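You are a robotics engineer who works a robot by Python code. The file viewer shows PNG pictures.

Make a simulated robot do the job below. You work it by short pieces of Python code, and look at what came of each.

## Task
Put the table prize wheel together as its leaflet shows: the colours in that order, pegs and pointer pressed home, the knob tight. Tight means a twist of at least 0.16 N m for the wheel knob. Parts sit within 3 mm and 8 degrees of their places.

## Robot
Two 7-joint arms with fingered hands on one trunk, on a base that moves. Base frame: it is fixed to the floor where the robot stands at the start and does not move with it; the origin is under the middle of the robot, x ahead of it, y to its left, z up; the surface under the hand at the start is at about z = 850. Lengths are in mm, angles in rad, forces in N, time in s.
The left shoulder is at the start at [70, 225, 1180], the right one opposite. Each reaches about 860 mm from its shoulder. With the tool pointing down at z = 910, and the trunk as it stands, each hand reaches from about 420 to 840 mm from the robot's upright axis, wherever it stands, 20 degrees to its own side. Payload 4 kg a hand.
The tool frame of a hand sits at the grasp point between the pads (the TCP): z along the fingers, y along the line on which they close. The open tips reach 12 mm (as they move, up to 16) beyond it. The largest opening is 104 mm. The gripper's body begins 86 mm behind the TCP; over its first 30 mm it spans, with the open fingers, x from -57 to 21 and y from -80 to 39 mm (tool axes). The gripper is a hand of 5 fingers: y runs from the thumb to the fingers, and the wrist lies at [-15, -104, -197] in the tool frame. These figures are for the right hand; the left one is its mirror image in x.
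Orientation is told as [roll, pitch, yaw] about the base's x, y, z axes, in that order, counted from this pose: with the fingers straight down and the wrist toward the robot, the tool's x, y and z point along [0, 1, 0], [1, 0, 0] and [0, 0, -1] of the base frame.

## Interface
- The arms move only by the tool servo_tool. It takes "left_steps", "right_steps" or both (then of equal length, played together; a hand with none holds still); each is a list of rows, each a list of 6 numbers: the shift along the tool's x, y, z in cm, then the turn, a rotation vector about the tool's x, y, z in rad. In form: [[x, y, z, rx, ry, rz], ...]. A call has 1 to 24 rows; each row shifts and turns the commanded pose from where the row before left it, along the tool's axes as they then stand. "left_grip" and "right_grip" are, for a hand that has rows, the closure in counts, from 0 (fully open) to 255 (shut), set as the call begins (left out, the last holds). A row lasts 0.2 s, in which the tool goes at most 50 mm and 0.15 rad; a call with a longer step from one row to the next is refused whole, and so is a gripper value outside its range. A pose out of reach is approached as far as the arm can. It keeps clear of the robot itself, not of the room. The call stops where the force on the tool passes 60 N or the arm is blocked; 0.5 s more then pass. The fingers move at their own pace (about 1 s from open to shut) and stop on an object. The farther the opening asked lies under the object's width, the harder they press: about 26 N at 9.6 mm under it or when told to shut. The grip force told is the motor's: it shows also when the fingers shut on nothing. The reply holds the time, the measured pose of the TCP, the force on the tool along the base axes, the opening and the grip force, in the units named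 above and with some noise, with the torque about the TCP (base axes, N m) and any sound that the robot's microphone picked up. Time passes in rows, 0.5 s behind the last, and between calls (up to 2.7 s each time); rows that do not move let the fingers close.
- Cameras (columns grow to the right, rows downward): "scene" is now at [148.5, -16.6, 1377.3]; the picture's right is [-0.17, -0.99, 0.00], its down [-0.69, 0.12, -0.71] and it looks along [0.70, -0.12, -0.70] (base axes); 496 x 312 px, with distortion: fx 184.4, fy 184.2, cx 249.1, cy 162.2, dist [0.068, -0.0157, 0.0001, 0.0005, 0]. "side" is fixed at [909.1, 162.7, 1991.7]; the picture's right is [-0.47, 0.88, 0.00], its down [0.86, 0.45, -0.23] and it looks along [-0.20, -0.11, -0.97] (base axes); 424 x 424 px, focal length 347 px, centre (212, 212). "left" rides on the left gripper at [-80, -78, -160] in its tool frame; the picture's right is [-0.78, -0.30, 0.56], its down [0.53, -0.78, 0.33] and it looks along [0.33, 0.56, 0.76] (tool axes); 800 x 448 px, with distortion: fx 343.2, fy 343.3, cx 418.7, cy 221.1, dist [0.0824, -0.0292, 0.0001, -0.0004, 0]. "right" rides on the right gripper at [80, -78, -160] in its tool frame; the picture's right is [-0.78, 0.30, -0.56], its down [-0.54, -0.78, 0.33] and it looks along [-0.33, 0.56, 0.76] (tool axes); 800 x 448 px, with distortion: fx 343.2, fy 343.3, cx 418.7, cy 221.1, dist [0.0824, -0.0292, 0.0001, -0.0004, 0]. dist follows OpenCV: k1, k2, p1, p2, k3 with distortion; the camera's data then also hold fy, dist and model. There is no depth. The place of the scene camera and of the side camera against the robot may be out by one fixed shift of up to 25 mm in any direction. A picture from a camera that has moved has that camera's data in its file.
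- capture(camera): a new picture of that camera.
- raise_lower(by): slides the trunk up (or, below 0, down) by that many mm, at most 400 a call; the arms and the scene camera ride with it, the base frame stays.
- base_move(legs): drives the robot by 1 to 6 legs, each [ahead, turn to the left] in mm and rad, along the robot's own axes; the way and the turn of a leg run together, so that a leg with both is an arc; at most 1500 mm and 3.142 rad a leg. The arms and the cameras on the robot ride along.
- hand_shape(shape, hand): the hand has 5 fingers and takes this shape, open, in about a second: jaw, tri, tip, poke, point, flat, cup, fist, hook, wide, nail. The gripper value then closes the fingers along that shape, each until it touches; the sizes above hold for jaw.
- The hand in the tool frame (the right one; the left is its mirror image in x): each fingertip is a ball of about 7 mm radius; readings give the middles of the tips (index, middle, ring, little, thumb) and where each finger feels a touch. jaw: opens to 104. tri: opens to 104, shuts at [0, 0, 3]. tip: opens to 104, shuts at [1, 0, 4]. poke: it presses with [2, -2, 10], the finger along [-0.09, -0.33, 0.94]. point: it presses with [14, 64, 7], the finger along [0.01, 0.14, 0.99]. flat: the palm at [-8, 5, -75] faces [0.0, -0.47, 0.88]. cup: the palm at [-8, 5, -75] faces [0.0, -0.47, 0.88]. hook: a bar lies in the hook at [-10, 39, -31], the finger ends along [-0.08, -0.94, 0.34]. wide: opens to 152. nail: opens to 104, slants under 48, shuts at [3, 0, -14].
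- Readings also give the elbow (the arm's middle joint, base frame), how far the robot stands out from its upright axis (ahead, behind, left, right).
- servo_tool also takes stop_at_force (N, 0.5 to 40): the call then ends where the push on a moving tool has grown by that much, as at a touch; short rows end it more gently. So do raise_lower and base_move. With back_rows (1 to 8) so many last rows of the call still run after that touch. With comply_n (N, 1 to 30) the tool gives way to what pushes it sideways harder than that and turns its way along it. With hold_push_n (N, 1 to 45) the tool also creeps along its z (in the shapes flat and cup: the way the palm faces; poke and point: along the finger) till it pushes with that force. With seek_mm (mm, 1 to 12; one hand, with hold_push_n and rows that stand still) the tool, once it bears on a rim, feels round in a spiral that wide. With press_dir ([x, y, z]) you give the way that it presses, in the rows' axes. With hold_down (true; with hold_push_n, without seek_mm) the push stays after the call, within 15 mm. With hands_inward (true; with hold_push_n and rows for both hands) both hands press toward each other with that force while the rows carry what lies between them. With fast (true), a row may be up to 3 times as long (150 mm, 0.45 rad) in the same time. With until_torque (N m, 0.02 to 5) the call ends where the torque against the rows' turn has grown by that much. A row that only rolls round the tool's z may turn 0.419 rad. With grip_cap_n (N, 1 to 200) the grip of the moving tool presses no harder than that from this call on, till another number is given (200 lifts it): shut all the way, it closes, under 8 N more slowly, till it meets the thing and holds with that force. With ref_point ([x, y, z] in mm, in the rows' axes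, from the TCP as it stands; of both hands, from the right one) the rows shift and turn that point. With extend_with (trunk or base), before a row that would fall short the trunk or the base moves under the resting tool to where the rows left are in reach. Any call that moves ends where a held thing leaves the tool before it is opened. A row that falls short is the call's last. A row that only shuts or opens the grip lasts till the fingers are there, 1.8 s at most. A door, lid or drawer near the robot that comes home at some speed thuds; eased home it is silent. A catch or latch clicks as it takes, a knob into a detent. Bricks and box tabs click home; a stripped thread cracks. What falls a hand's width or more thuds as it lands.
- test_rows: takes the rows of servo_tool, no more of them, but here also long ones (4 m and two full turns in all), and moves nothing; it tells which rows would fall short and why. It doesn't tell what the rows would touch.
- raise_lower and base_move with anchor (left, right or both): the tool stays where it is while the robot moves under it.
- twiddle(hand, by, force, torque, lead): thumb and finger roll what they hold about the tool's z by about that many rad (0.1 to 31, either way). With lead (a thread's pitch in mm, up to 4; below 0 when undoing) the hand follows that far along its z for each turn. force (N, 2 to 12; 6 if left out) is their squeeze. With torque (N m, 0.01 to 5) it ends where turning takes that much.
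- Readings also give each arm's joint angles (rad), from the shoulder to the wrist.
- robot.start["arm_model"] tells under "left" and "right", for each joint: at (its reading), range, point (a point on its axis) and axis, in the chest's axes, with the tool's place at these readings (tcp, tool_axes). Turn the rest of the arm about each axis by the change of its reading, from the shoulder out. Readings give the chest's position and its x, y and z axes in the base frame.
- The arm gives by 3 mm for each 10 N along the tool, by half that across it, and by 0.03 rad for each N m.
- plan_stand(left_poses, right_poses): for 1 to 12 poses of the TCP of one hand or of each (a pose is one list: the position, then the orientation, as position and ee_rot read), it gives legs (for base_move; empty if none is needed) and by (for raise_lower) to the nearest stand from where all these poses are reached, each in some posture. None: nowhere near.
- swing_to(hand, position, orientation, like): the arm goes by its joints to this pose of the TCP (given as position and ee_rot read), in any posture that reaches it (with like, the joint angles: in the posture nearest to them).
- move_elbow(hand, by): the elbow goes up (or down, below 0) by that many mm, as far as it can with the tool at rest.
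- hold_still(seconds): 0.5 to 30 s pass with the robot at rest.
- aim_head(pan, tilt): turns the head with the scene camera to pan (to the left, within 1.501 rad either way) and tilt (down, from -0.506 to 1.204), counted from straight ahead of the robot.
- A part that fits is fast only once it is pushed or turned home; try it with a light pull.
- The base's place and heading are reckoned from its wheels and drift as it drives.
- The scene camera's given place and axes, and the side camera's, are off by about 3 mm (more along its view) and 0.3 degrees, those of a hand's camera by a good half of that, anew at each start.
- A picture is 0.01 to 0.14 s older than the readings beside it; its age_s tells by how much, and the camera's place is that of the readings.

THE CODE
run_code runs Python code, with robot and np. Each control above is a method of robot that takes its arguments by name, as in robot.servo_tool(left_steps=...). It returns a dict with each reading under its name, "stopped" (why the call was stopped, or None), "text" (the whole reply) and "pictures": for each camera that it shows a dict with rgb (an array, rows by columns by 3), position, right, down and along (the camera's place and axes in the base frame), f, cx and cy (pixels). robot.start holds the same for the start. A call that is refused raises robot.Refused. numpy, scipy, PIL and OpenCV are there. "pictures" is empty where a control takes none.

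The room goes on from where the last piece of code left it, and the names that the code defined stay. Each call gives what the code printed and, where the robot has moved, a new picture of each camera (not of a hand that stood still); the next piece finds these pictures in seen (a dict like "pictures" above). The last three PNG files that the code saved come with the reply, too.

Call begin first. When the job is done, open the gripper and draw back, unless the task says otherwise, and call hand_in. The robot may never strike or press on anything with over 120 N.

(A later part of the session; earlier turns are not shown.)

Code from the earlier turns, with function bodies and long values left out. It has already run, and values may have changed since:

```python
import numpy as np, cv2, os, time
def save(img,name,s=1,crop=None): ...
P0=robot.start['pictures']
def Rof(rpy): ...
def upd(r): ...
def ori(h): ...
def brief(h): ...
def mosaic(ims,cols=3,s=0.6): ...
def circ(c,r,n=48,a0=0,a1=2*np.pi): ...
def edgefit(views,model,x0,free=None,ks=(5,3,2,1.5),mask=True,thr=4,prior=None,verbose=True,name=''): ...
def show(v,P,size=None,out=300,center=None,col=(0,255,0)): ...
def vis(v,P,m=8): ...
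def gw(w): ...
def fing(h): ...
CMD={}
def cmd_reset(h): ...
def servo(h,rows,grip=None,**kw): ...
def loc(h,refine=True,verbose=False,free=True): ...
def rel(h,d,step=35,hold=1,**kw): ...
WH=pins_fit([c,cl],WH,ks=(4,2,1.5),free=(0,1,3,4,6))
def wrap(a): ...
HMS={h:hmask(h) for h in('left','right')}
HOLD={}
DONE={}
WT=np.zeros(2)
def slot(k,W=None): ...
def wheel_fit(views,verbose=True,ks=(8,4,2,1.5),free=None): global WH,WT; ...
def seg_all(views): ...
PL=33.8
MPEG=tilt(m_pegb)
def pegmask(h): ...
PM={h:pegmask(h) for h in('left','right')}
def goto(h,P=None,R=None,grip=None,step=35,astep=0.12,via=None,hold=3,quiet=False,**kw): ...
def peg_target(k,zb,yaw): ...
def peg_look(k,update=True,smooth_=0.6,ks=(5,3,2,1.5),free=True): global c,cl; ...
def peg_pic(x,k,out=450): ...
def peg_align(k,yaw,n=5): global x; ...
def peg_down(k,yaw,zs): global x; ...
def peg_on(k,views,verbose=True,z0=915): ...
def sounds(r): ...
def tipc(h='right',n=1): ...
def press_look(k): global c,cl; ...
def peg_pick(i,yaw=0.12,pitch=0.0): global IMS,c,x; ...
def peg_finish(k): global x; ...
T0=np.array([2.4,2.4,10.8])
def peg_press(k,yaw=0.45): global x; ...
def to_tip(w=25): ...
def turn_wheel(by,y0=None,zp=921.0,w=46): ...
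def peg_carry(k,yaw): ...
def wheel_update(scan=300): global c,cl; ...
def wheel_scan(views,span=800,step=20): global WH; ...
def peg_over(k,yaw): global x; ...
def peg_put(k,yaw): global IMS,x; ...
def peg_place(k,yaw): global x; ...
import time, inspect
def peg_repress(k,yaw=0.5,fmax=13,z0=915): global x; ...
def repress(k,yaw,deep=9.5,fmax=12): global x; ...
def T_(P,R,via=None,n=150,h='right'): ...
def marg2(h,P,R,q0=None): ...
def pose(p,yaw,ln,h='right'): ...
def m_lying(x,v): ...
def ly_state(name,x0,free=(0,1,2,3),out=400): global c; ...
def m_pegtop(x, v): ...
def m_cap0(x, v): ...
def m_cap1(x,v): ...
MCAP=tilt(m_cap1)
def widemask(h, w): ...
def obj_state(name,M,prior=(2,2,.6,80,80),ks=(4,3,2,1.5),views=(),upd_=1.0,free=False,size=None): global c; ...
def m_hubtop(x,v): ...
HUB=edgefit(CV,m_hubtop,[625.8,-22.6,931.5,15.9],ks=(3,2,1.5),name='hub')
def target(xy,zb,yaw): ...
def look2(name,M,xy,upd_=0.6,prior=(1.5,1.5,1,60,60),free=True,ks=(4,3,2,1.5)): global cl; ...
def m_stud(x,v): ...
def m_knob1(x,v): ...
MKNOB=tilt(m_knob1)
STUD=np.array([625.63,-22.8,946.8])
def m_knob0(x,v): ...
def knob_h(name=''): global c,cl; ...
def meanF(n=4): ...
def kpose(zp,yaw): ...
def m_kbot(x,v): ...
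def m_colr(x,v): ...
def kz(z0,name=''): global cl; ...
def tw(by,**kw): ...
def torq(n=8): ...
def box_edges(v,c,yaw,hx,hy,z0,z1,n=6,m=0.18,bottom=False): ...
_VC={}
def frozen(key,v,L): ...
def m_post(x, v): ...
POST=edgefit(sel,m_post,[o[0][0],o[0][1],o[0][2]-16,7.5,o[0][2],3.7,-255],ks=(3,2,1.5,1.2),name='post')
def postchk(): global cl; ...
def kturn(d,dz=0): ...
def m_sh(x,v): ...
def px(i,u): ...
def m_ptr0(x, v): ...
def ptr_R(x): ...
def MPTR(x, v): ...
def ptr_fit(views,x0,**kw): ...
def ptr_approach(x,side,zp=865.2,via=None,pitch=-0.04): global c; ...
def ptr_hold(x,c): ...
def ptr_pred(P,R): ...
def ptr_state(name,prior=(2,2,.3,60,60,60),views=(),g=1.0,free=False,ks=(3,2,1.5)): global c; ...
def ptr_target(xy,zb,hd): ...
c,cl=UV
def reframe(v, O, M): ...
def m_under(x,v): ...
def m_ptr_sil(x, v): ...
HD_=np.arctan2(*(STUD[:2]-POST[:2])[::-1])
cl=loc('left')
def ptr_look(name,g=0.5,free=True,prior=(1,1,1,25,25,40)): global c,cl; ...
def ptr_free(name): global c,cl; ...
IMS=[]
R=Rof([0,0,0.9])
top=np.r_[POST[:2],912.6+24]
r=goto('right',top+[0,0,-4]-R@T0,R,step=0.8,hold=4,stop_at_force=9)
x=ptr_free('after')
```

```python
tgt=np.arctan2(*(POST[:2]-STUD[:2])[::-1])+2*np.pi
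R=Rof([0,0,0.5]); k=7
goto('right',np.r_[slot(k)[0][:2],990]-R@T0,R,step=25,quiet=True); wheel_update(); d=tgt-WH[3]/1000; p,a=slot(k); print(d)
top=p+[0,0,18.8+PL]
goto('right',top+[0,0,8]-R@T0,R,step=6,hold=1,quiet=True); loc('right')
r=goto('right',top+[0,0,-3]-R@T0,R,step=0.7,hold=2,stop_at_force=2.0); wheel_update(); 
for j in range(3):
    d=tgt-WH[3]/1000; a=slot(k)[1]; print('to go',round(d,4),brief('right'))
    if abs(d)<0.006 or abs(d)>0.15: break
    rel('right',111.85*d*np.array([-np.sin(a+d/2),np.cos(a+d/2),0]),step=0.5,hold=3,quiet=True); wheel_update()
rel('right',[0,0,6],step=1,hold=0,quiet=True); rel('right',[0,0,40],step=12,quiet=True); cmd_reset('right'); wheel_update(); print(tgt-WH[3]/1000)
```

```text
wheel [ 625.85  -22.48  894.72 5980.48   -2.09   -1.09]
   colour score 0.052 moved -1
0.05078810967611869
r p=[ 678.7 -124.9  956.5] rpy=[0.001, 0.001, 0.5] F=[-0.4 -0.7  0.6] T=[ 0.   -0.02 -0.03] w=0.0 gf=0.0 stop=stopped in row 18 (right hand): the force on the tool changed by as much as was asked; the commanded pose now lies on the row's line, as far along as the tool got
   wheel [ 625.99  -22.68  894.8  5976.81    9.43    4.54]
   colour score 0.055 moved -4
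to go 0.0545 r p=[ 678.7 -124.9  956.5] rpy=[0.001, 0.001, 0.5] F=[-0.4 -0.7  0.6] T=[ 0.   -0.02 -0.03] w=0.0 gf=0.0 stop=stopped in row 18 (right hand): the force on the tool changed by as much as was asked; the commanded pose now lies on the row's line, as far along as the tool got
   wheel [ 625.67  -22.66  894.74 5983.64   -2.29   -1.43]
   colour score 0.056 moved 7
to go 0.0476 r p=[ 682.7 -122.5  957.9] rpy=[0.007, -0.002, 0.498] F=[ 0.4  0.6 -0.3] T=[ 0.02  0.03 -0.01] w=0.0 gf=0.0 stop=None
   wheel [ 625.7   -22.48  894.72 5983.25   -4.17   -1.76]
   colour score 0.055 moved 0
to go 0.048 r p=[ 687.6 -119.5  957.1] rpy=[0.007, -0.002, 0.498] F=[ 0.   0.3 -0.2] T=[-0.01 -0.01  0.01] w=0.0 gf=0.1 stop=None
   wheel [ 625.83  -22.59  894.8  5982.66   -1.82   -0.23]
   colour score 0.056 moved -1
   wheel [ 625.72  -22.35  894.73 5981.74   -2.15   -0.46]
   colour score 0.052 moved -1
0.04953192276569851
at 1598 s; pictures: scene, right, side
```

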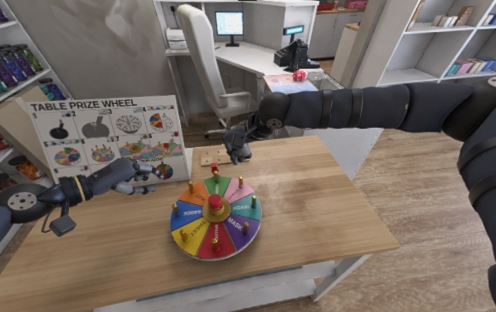

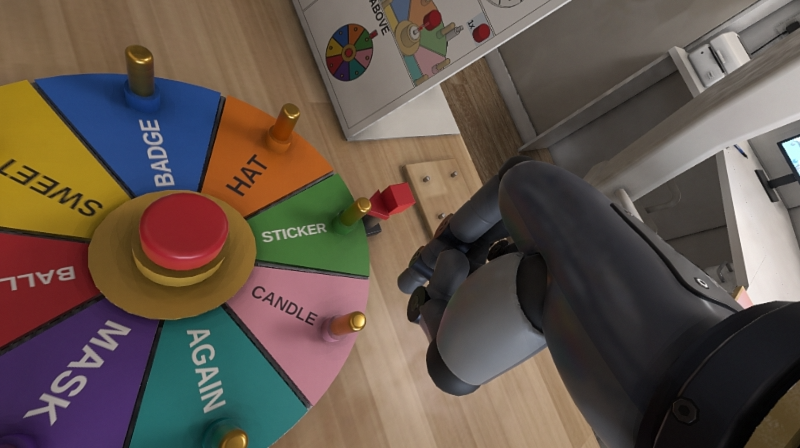

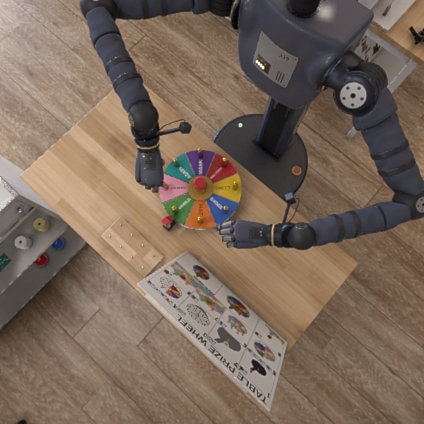

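```python
p,a=slot(k); top=p+[0,0,18.8+PL]
goto('right',top+[0,0,8]-R@T0,R,step=6,hold=1,quiet=True); loc('right')
r=goto('right',top+[0,0,1]-R@T0,R,step=1.5,hold=1,quiet=True,stop_at_force=2.0)
servo('right',[[0]*6]*6,hold_push_n=3); wheel_update(); print(brief('right'))
for j in range(3):
    d=tgt-WH[3]/1000; a=slot(k)[1]; print('to go',round(d,4),brief('right'))
    if abs(d)<0.008 or abs(d)>0.15: break
    v=ori('right').T@(111.85*d*np.array([-np.sin(a+d/2),np.cos(a+d/2),0]))
    servo('right',[[v[0]/100,v[1]/100,0,0,0,0]]*10+[[0]*6]*3,hold_push_n=3); wheel_update()
rel('right',[0,0,7],step=1,hold=0,quiet=True); rel('right',[0,0,40],step=12,quiet=True); cmd_reset('right'); wheel_update(); print(tgt-WH[3]/1000)
```

```text
wheel [ 625.81  -22.49  894.94 5985.03   12.34    6.55]
   colour score 0.054 moved 3
r p=[ 675.3 -126.2  957.9] rpy=[-0.003, -0.004, 0.5] F=[0.4 0.6 2.6] T=[0.03 0.01 0.01] w=0.0 gf=0.1 stop=None
to go 0.0462 r p=[ 675.3 -126.2  957.9] rpy=[-0.003, -0.004, 0.5] F=[0.4 0.6 2.6] T=[0.03 0.01 0.01] w=0.0 gf=0.1 stop=None
   wheel [ 625.85  -22.47  894.75 5935.62   11.29    5.38]
   colour score 0.056 moved -49
to go 0.0956 r p=[ 679.4 -125.7  953.3] rpy=[-0.003, -0.004, 0.5] F=[ 0.7 -0.6  3. ] T=[0.01 0.04 0.04] w=0.0 gf=0.1 stop=None
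   wheel [ 625.83  -22.51  894.74 6024.06    9.3     8.82]
   colour score 0.057 moved 88
to go 0.0072 r p=[ 688.3 -120.5  952.8] rpy=[-0.004, -0.004, 0.5] F=[-0.1 -1.8  4.3] T=[ 0.03  0.   -0.01] w=0.0 gf=0.1 stop=None
   wheel [ 625.76  -22.68  894.72 6040.77   -1.72   -0.28]
   colour score 0.053 moved 17
-0.009507222961144812
at 1612 s; pictures: scene, right, side
```

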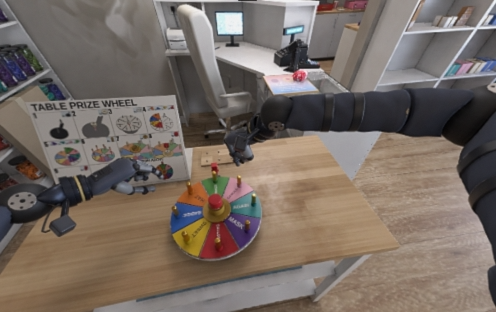

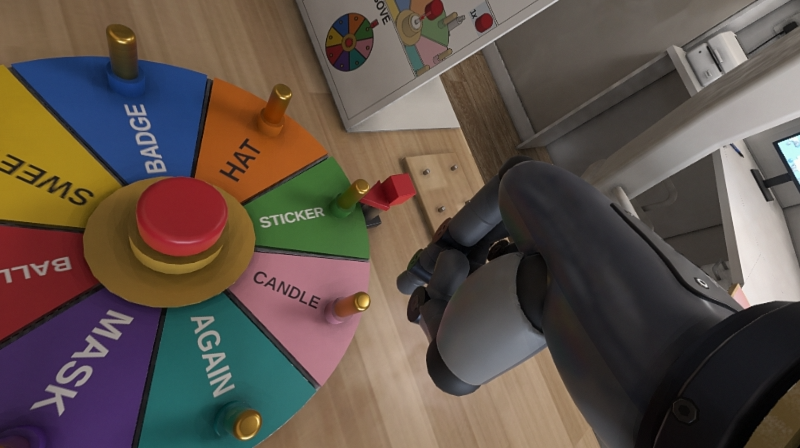

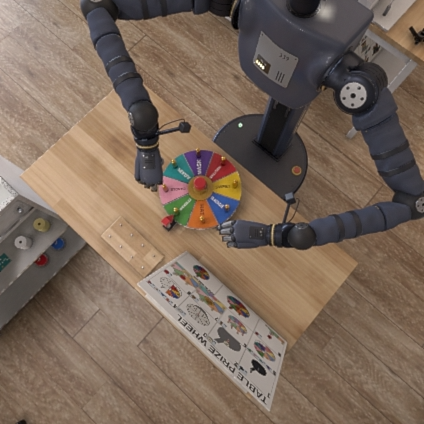

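```python
upd(robot.hand_shape(shape='tip',hand='right')); servo('right',[[0]*6]*2,gw(25))
FV_=[]
for P_,rpy in (([620,-140,1030],[0,0,0.5]),([540,-200,990],[0.35,0,0.5]),([560,-230,930],[0.6,0,0.9]),([700,-220,980],[0.5,0,0.7])):
    t=T_(P_,Rof(rpy))
    if t!='ok': print(P_,t); continue
    goto('right',P_,rpy,quiet=True); v=loc('right'); v['mask']=PM['right']; FV_.append(v)
for P_,rpy in (([680,170,1000],[-0.1,-0.5,-1.3]),([600,190,985],[-0.3,-0.4,-1.0])):
    t=T_(P_,Rof(rpy),h='left')
    if t!='ok': print(P_,t); continue
    goto('left',P_,rpy,quiet=True); v=loc('left'); v['mask']=HMS['left']; FV_.append(v)
wheel_fit(FV_); ims=[]
for k in range(8):
    p,a=slot(k); vs=[v for v in FV_ if vis(v,p+[0,0,50],14) and vis(v,p+[0,0,20],14)]
    x=edgefit(vs,MPEG,np.r_[p+[0,0,19.2],WT],free=[2],ks=(2,1.5),verbose=False); print(k,DONE[k],len(vs),'peg gap',round(x[2]-p[2]-18.6,2))
    v=min(vs,key=lambda v:(v['position'][2]-p[2]-20)/np.linalg.norm(v['position'][:2]-p[:2])+np.linalg.norm(v['position']-p)/600); ims.append(show(v,MPEG(x,v)[0],out=300,col=None))
seg_all(FV_)
print('cap',edgefit(FV_,MCAP,np.r_[HUB[:2],899.4,0,0],ks=(2,1.5),verbose=False).round(2))
print('knob',edgefit(FV_,MKNOB,np.r_[STUD[:2],933.4,0,0],ks=(2,1.5),verbose=False).round(2))
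_VC.clear(); print('pointer',ptr_fit([v for v in FV_ if vis(v,np.r_[POST[:2],920],20)],np.r_[POST[:2],912.6,0,0,HD_*1000],ks=(2,1.5)).round(1),POST[:3].round(1),HD_)
save(mosaic(ims,4,1),'b.png'); save(mosaic([v['rgb'] for v in FV_],2,0.9),'a.png')
```

```text
wheel [ 625.78  -22.88  894.64 6042.55    0.07   -2.93]
0 green 6 peg gap 0.13
1 orange 4 peg gap 0.07
2 blue 5 peg gap -0.25
3 yellow 5 peg gap 0.08
4 red 5 peg gap 0.74
5 purple 6 peg gap 0.26
6 teal 6 peg gap 0.29
7 pink 6 peg gap 0.55
0 green views 6 boss [ 0.72 -0.26 18.5 ] plate 18.42 dtilt [-1. 11.] dyaw -18 0.24
1 orange views 5 boss [ 0.65  0.47 18.32] plate 18.25 dtilt [-2.  7.] dyaw -2 0.24
2 blue views 6 boss [-0.43 -0.49 20.12] plate 18.99 dtilt [ 2. -0.] dyaw 7 0.31
3 yellow views 6 boss [ 0.32  0.41 19.05] plate 18.93 dtilt [-0. -4.] dyaw 1 0.31
4 red views 6 boss [ 0.2   0.46 19.06] plate 19.67 dtilt [ 28. -23.] dyaw -6 0.62
5 purple views 6 boss [ 0.24  0.02 19.31] plate 19.05 dtilt [2. 3.] dyaw 4 0.35
6 teal views 6 boss [-0.64 -0.02 18.8 ] plate 18.85 dtilt [-5. -2.] dyaw 8 0.34
7 pink views 6 boss [-0.08 -0.53 18.76] plate 18.76 dtilt [3. 3.] dyaw 5 0.24
cap [626.   -22.3  899.71  -7.47   9.23]
knob [626.16 -23.02 934.13 -10.95 -25.92]
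pointer [ 779.   -62.1  912.6   -0.6    8.6 2888.7] [778.6 -62.2 912.4] 2.8895479143162217
at 1625 s; pictures: scene, right, left, side, b.png, a.png
```

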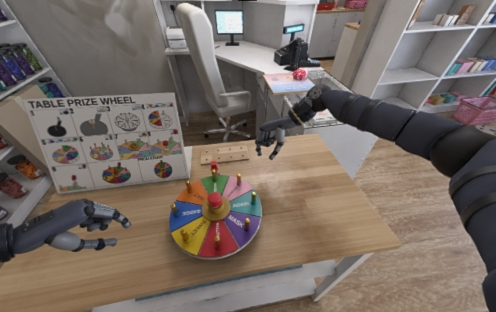

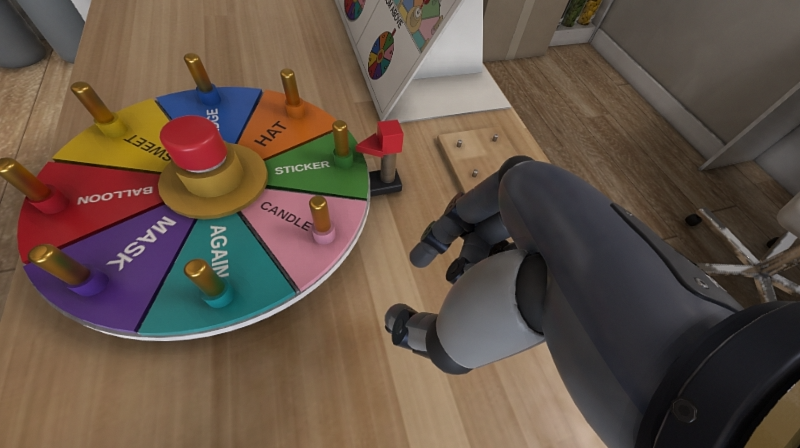

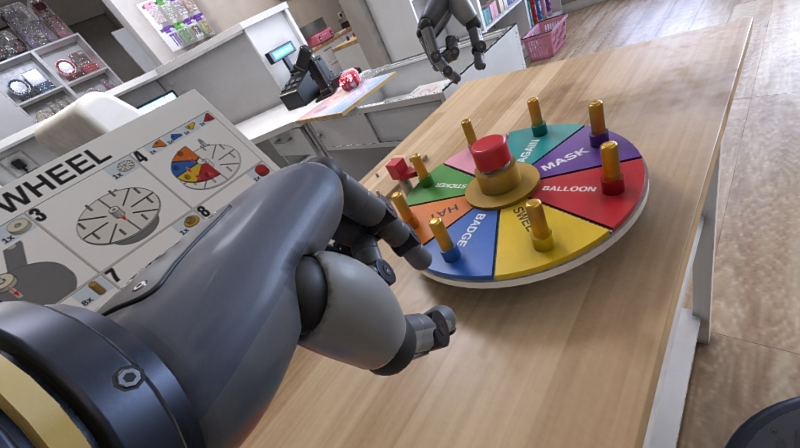

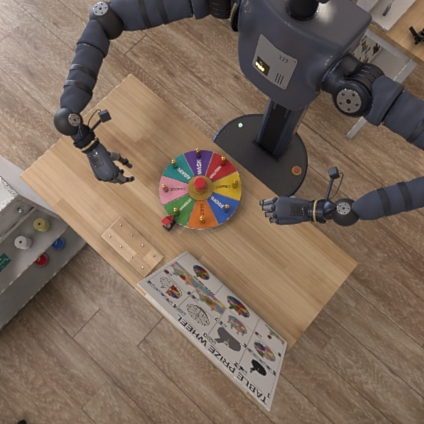

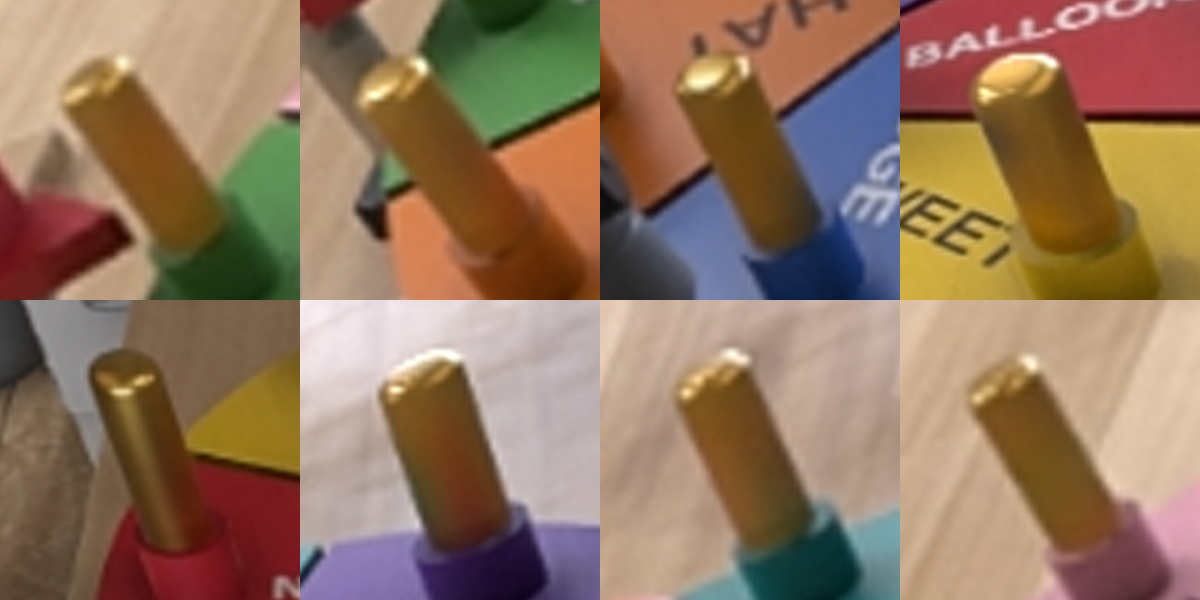

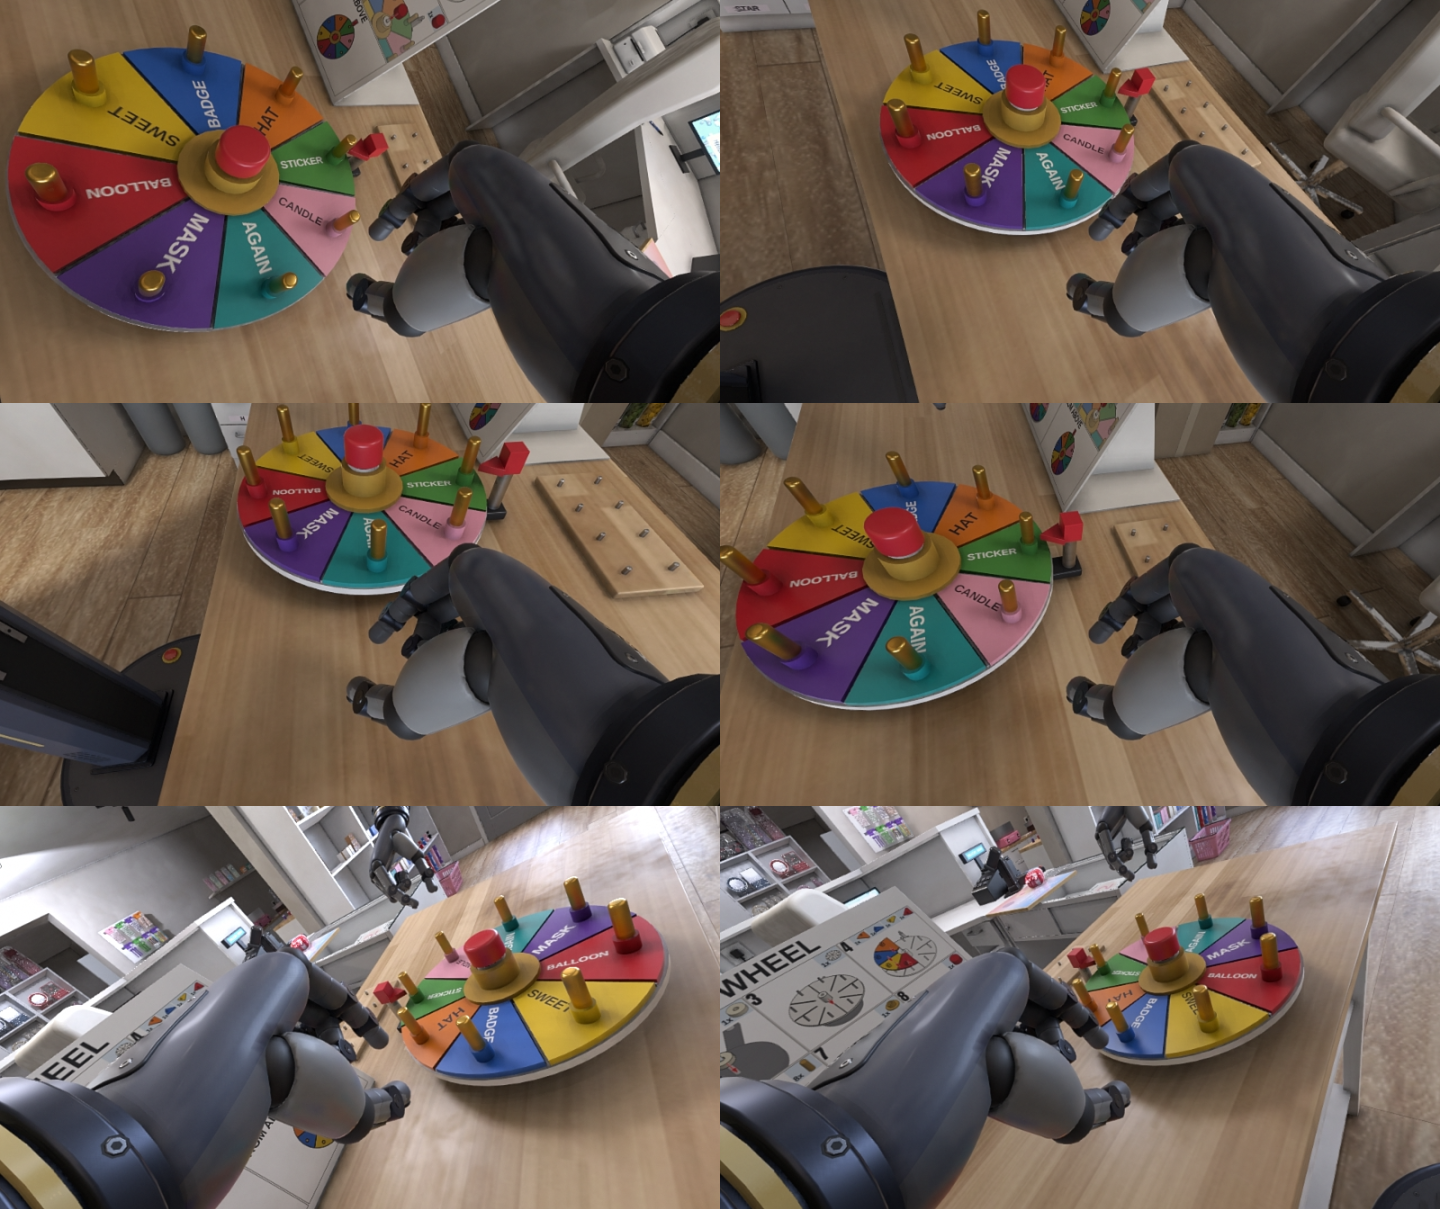

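```python
a=slot(4)[1]; ims=[]
for v in (FV_[1],FV_[2],FV_[4],FV_[5]):
    for s in (-1,1):
        q=WH[:3]+[128*np.cos(a+s*np.pi/8),128*np.sin(a+s*np.pi/8),3]
        P_=circ(WH[:3]+[0,0,4.7],132.93,14,a+s*np.pi/8-0.25,a+s*np.pi/8+0.28)[0]
        ims.append(show(v,P_,out=350,size=70*300/np.linalg.norm(v['position']-q),center=q))
save(mosaic(ims,4,1),'a.png')
```

```text
at 1625 s; pictures: a.png
```

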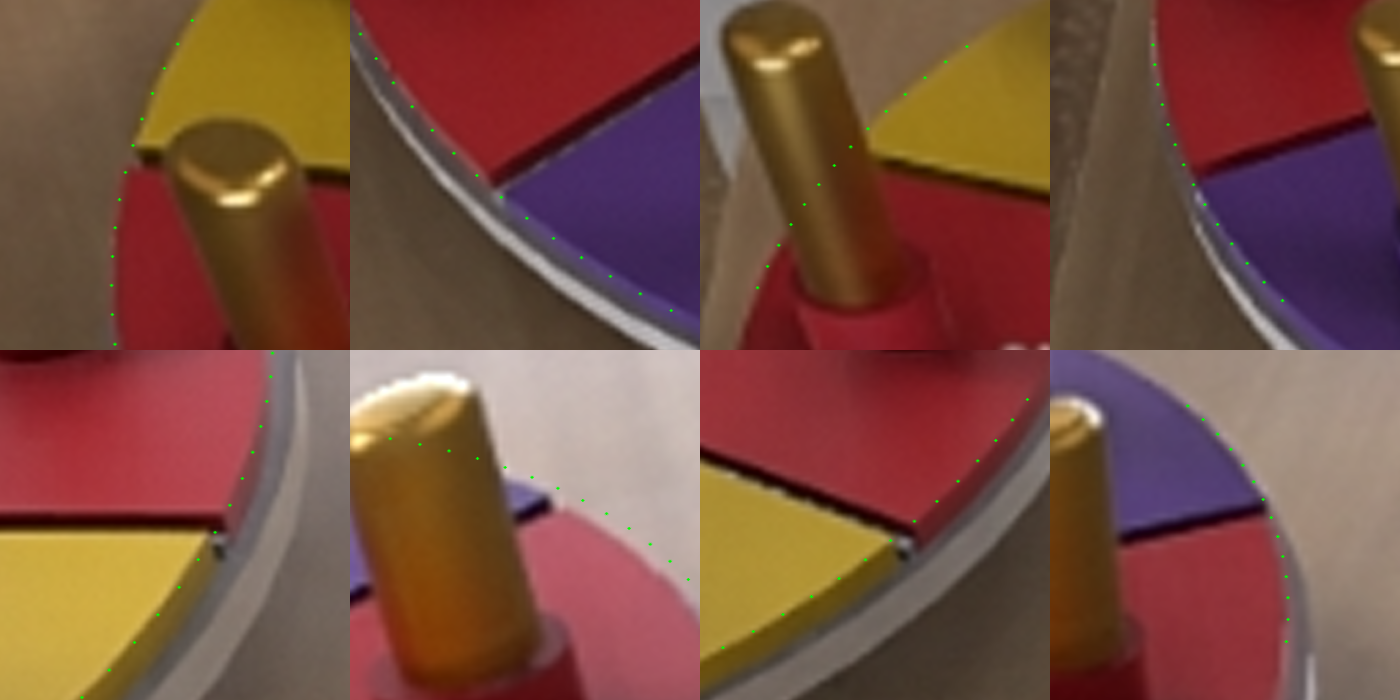

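```python
for h,P_,rpy in (('right',[600,-340,1060],[0,0,0.0]),('left',[680,280,1060],[0,0,-0.5])):
    t=T_(P_,Rof(rpy),h=h); print(h,t)
    if t=='ok': goto(h,P_,rpy,grip=0,grip_cap_n=200)
r=upd(robot.hold_still(seconds=3)); print(sounds(r),brief('left'),brief('right'))
s=robot.capture(camera='side')['pictures']['side']['rgb']; save(np.hstack([cv2.resize(P0['side']['rgb'],None,fx=1.6,fy=1.6),cv2.resize(s,None,fx=1.6,fy=1.6)]),'a.png'); print(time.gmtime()[3:5])
```

```text
right ok
r p=[ 603.1 -339.3 1058.9] rpy=[-0.002, 0.001, 0.0] F=[-0.4  0.4  0. ] T=[ 0.01 -0.02  0.  ] w=98.1 gf=0.1 stop=None
left ok
l p=[ 682.1  276.7 1059.4] rpy=[0.001, 0.0, -0.496] F=[-0.3  1.  -0.6] T=[ 0.    0.04 -0.02] w=103.8 gf=0.1 stop=None
[] l p=[ 682.1  277.  1059.4] rpy=[0.001, 0.0, -0.496] F=[-0.6  0.3 -0.5] T=[ 0.    0.03 -0.01] w=103.8 gf=0.1 stop=None r p=[ 603.2 -339.3 1058.9] rpy=[-0.002, 0.001, 0.0] F=[-0.7  0.5 -0.2] T=[ 0.01 -0.01  0.02] w=98.1 gf=0.0 stop=None
(4, 34)
at 1632 s; pictures: scene, right, left, side, a.png
```

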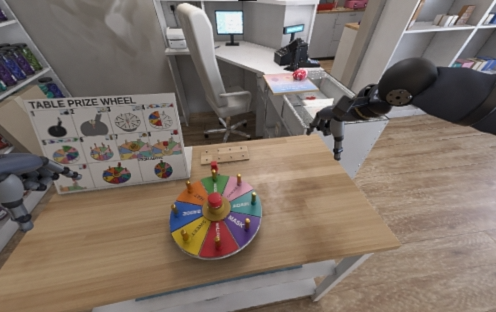

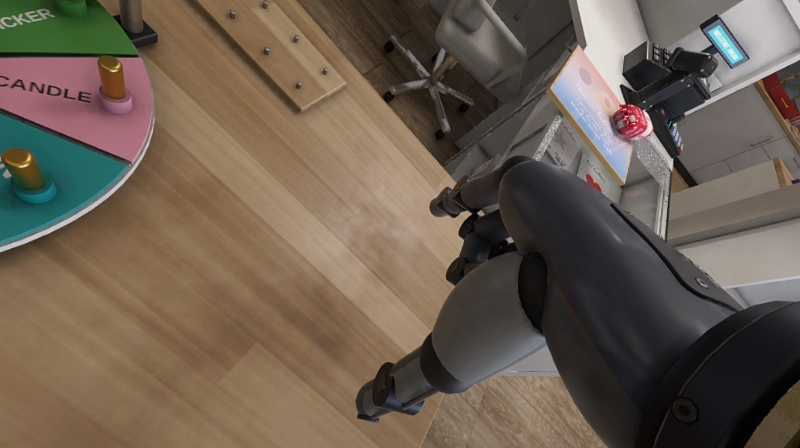

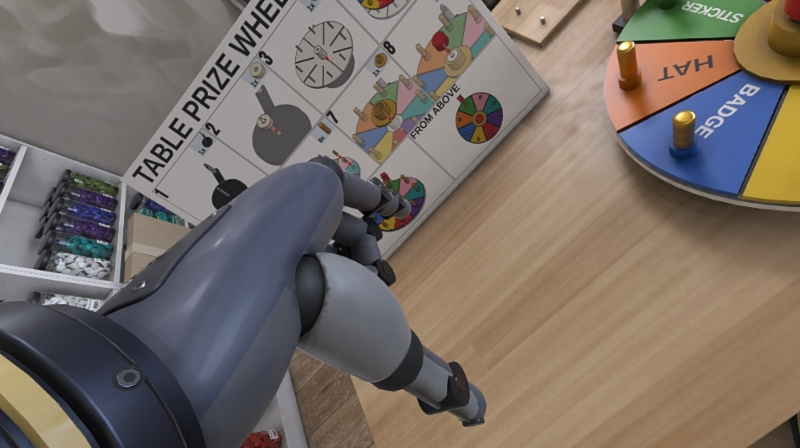

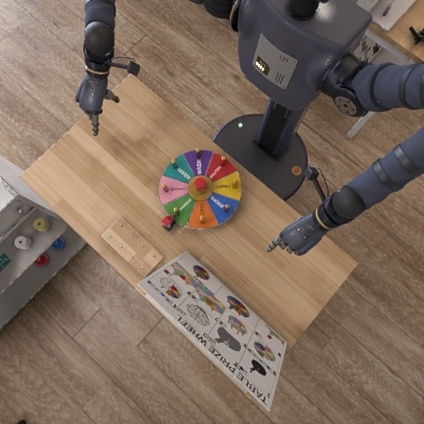

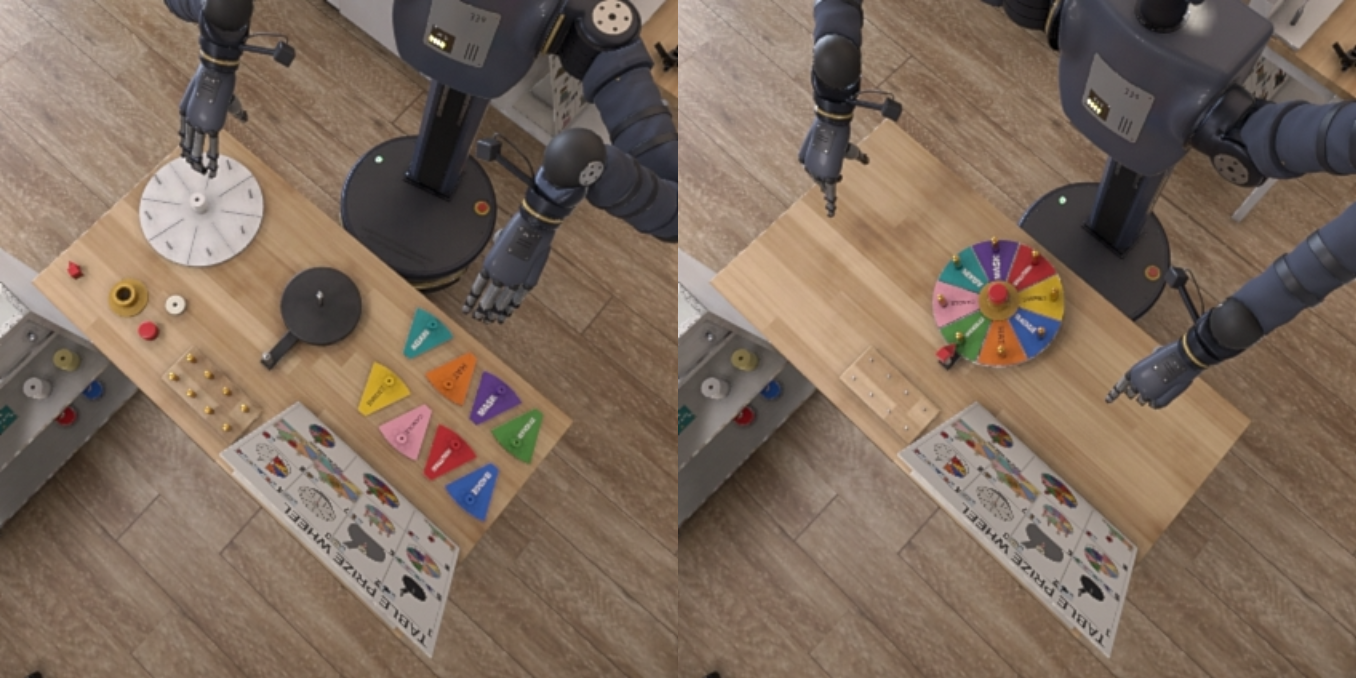

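Request:
hand_in()

```text
Handed in.
```

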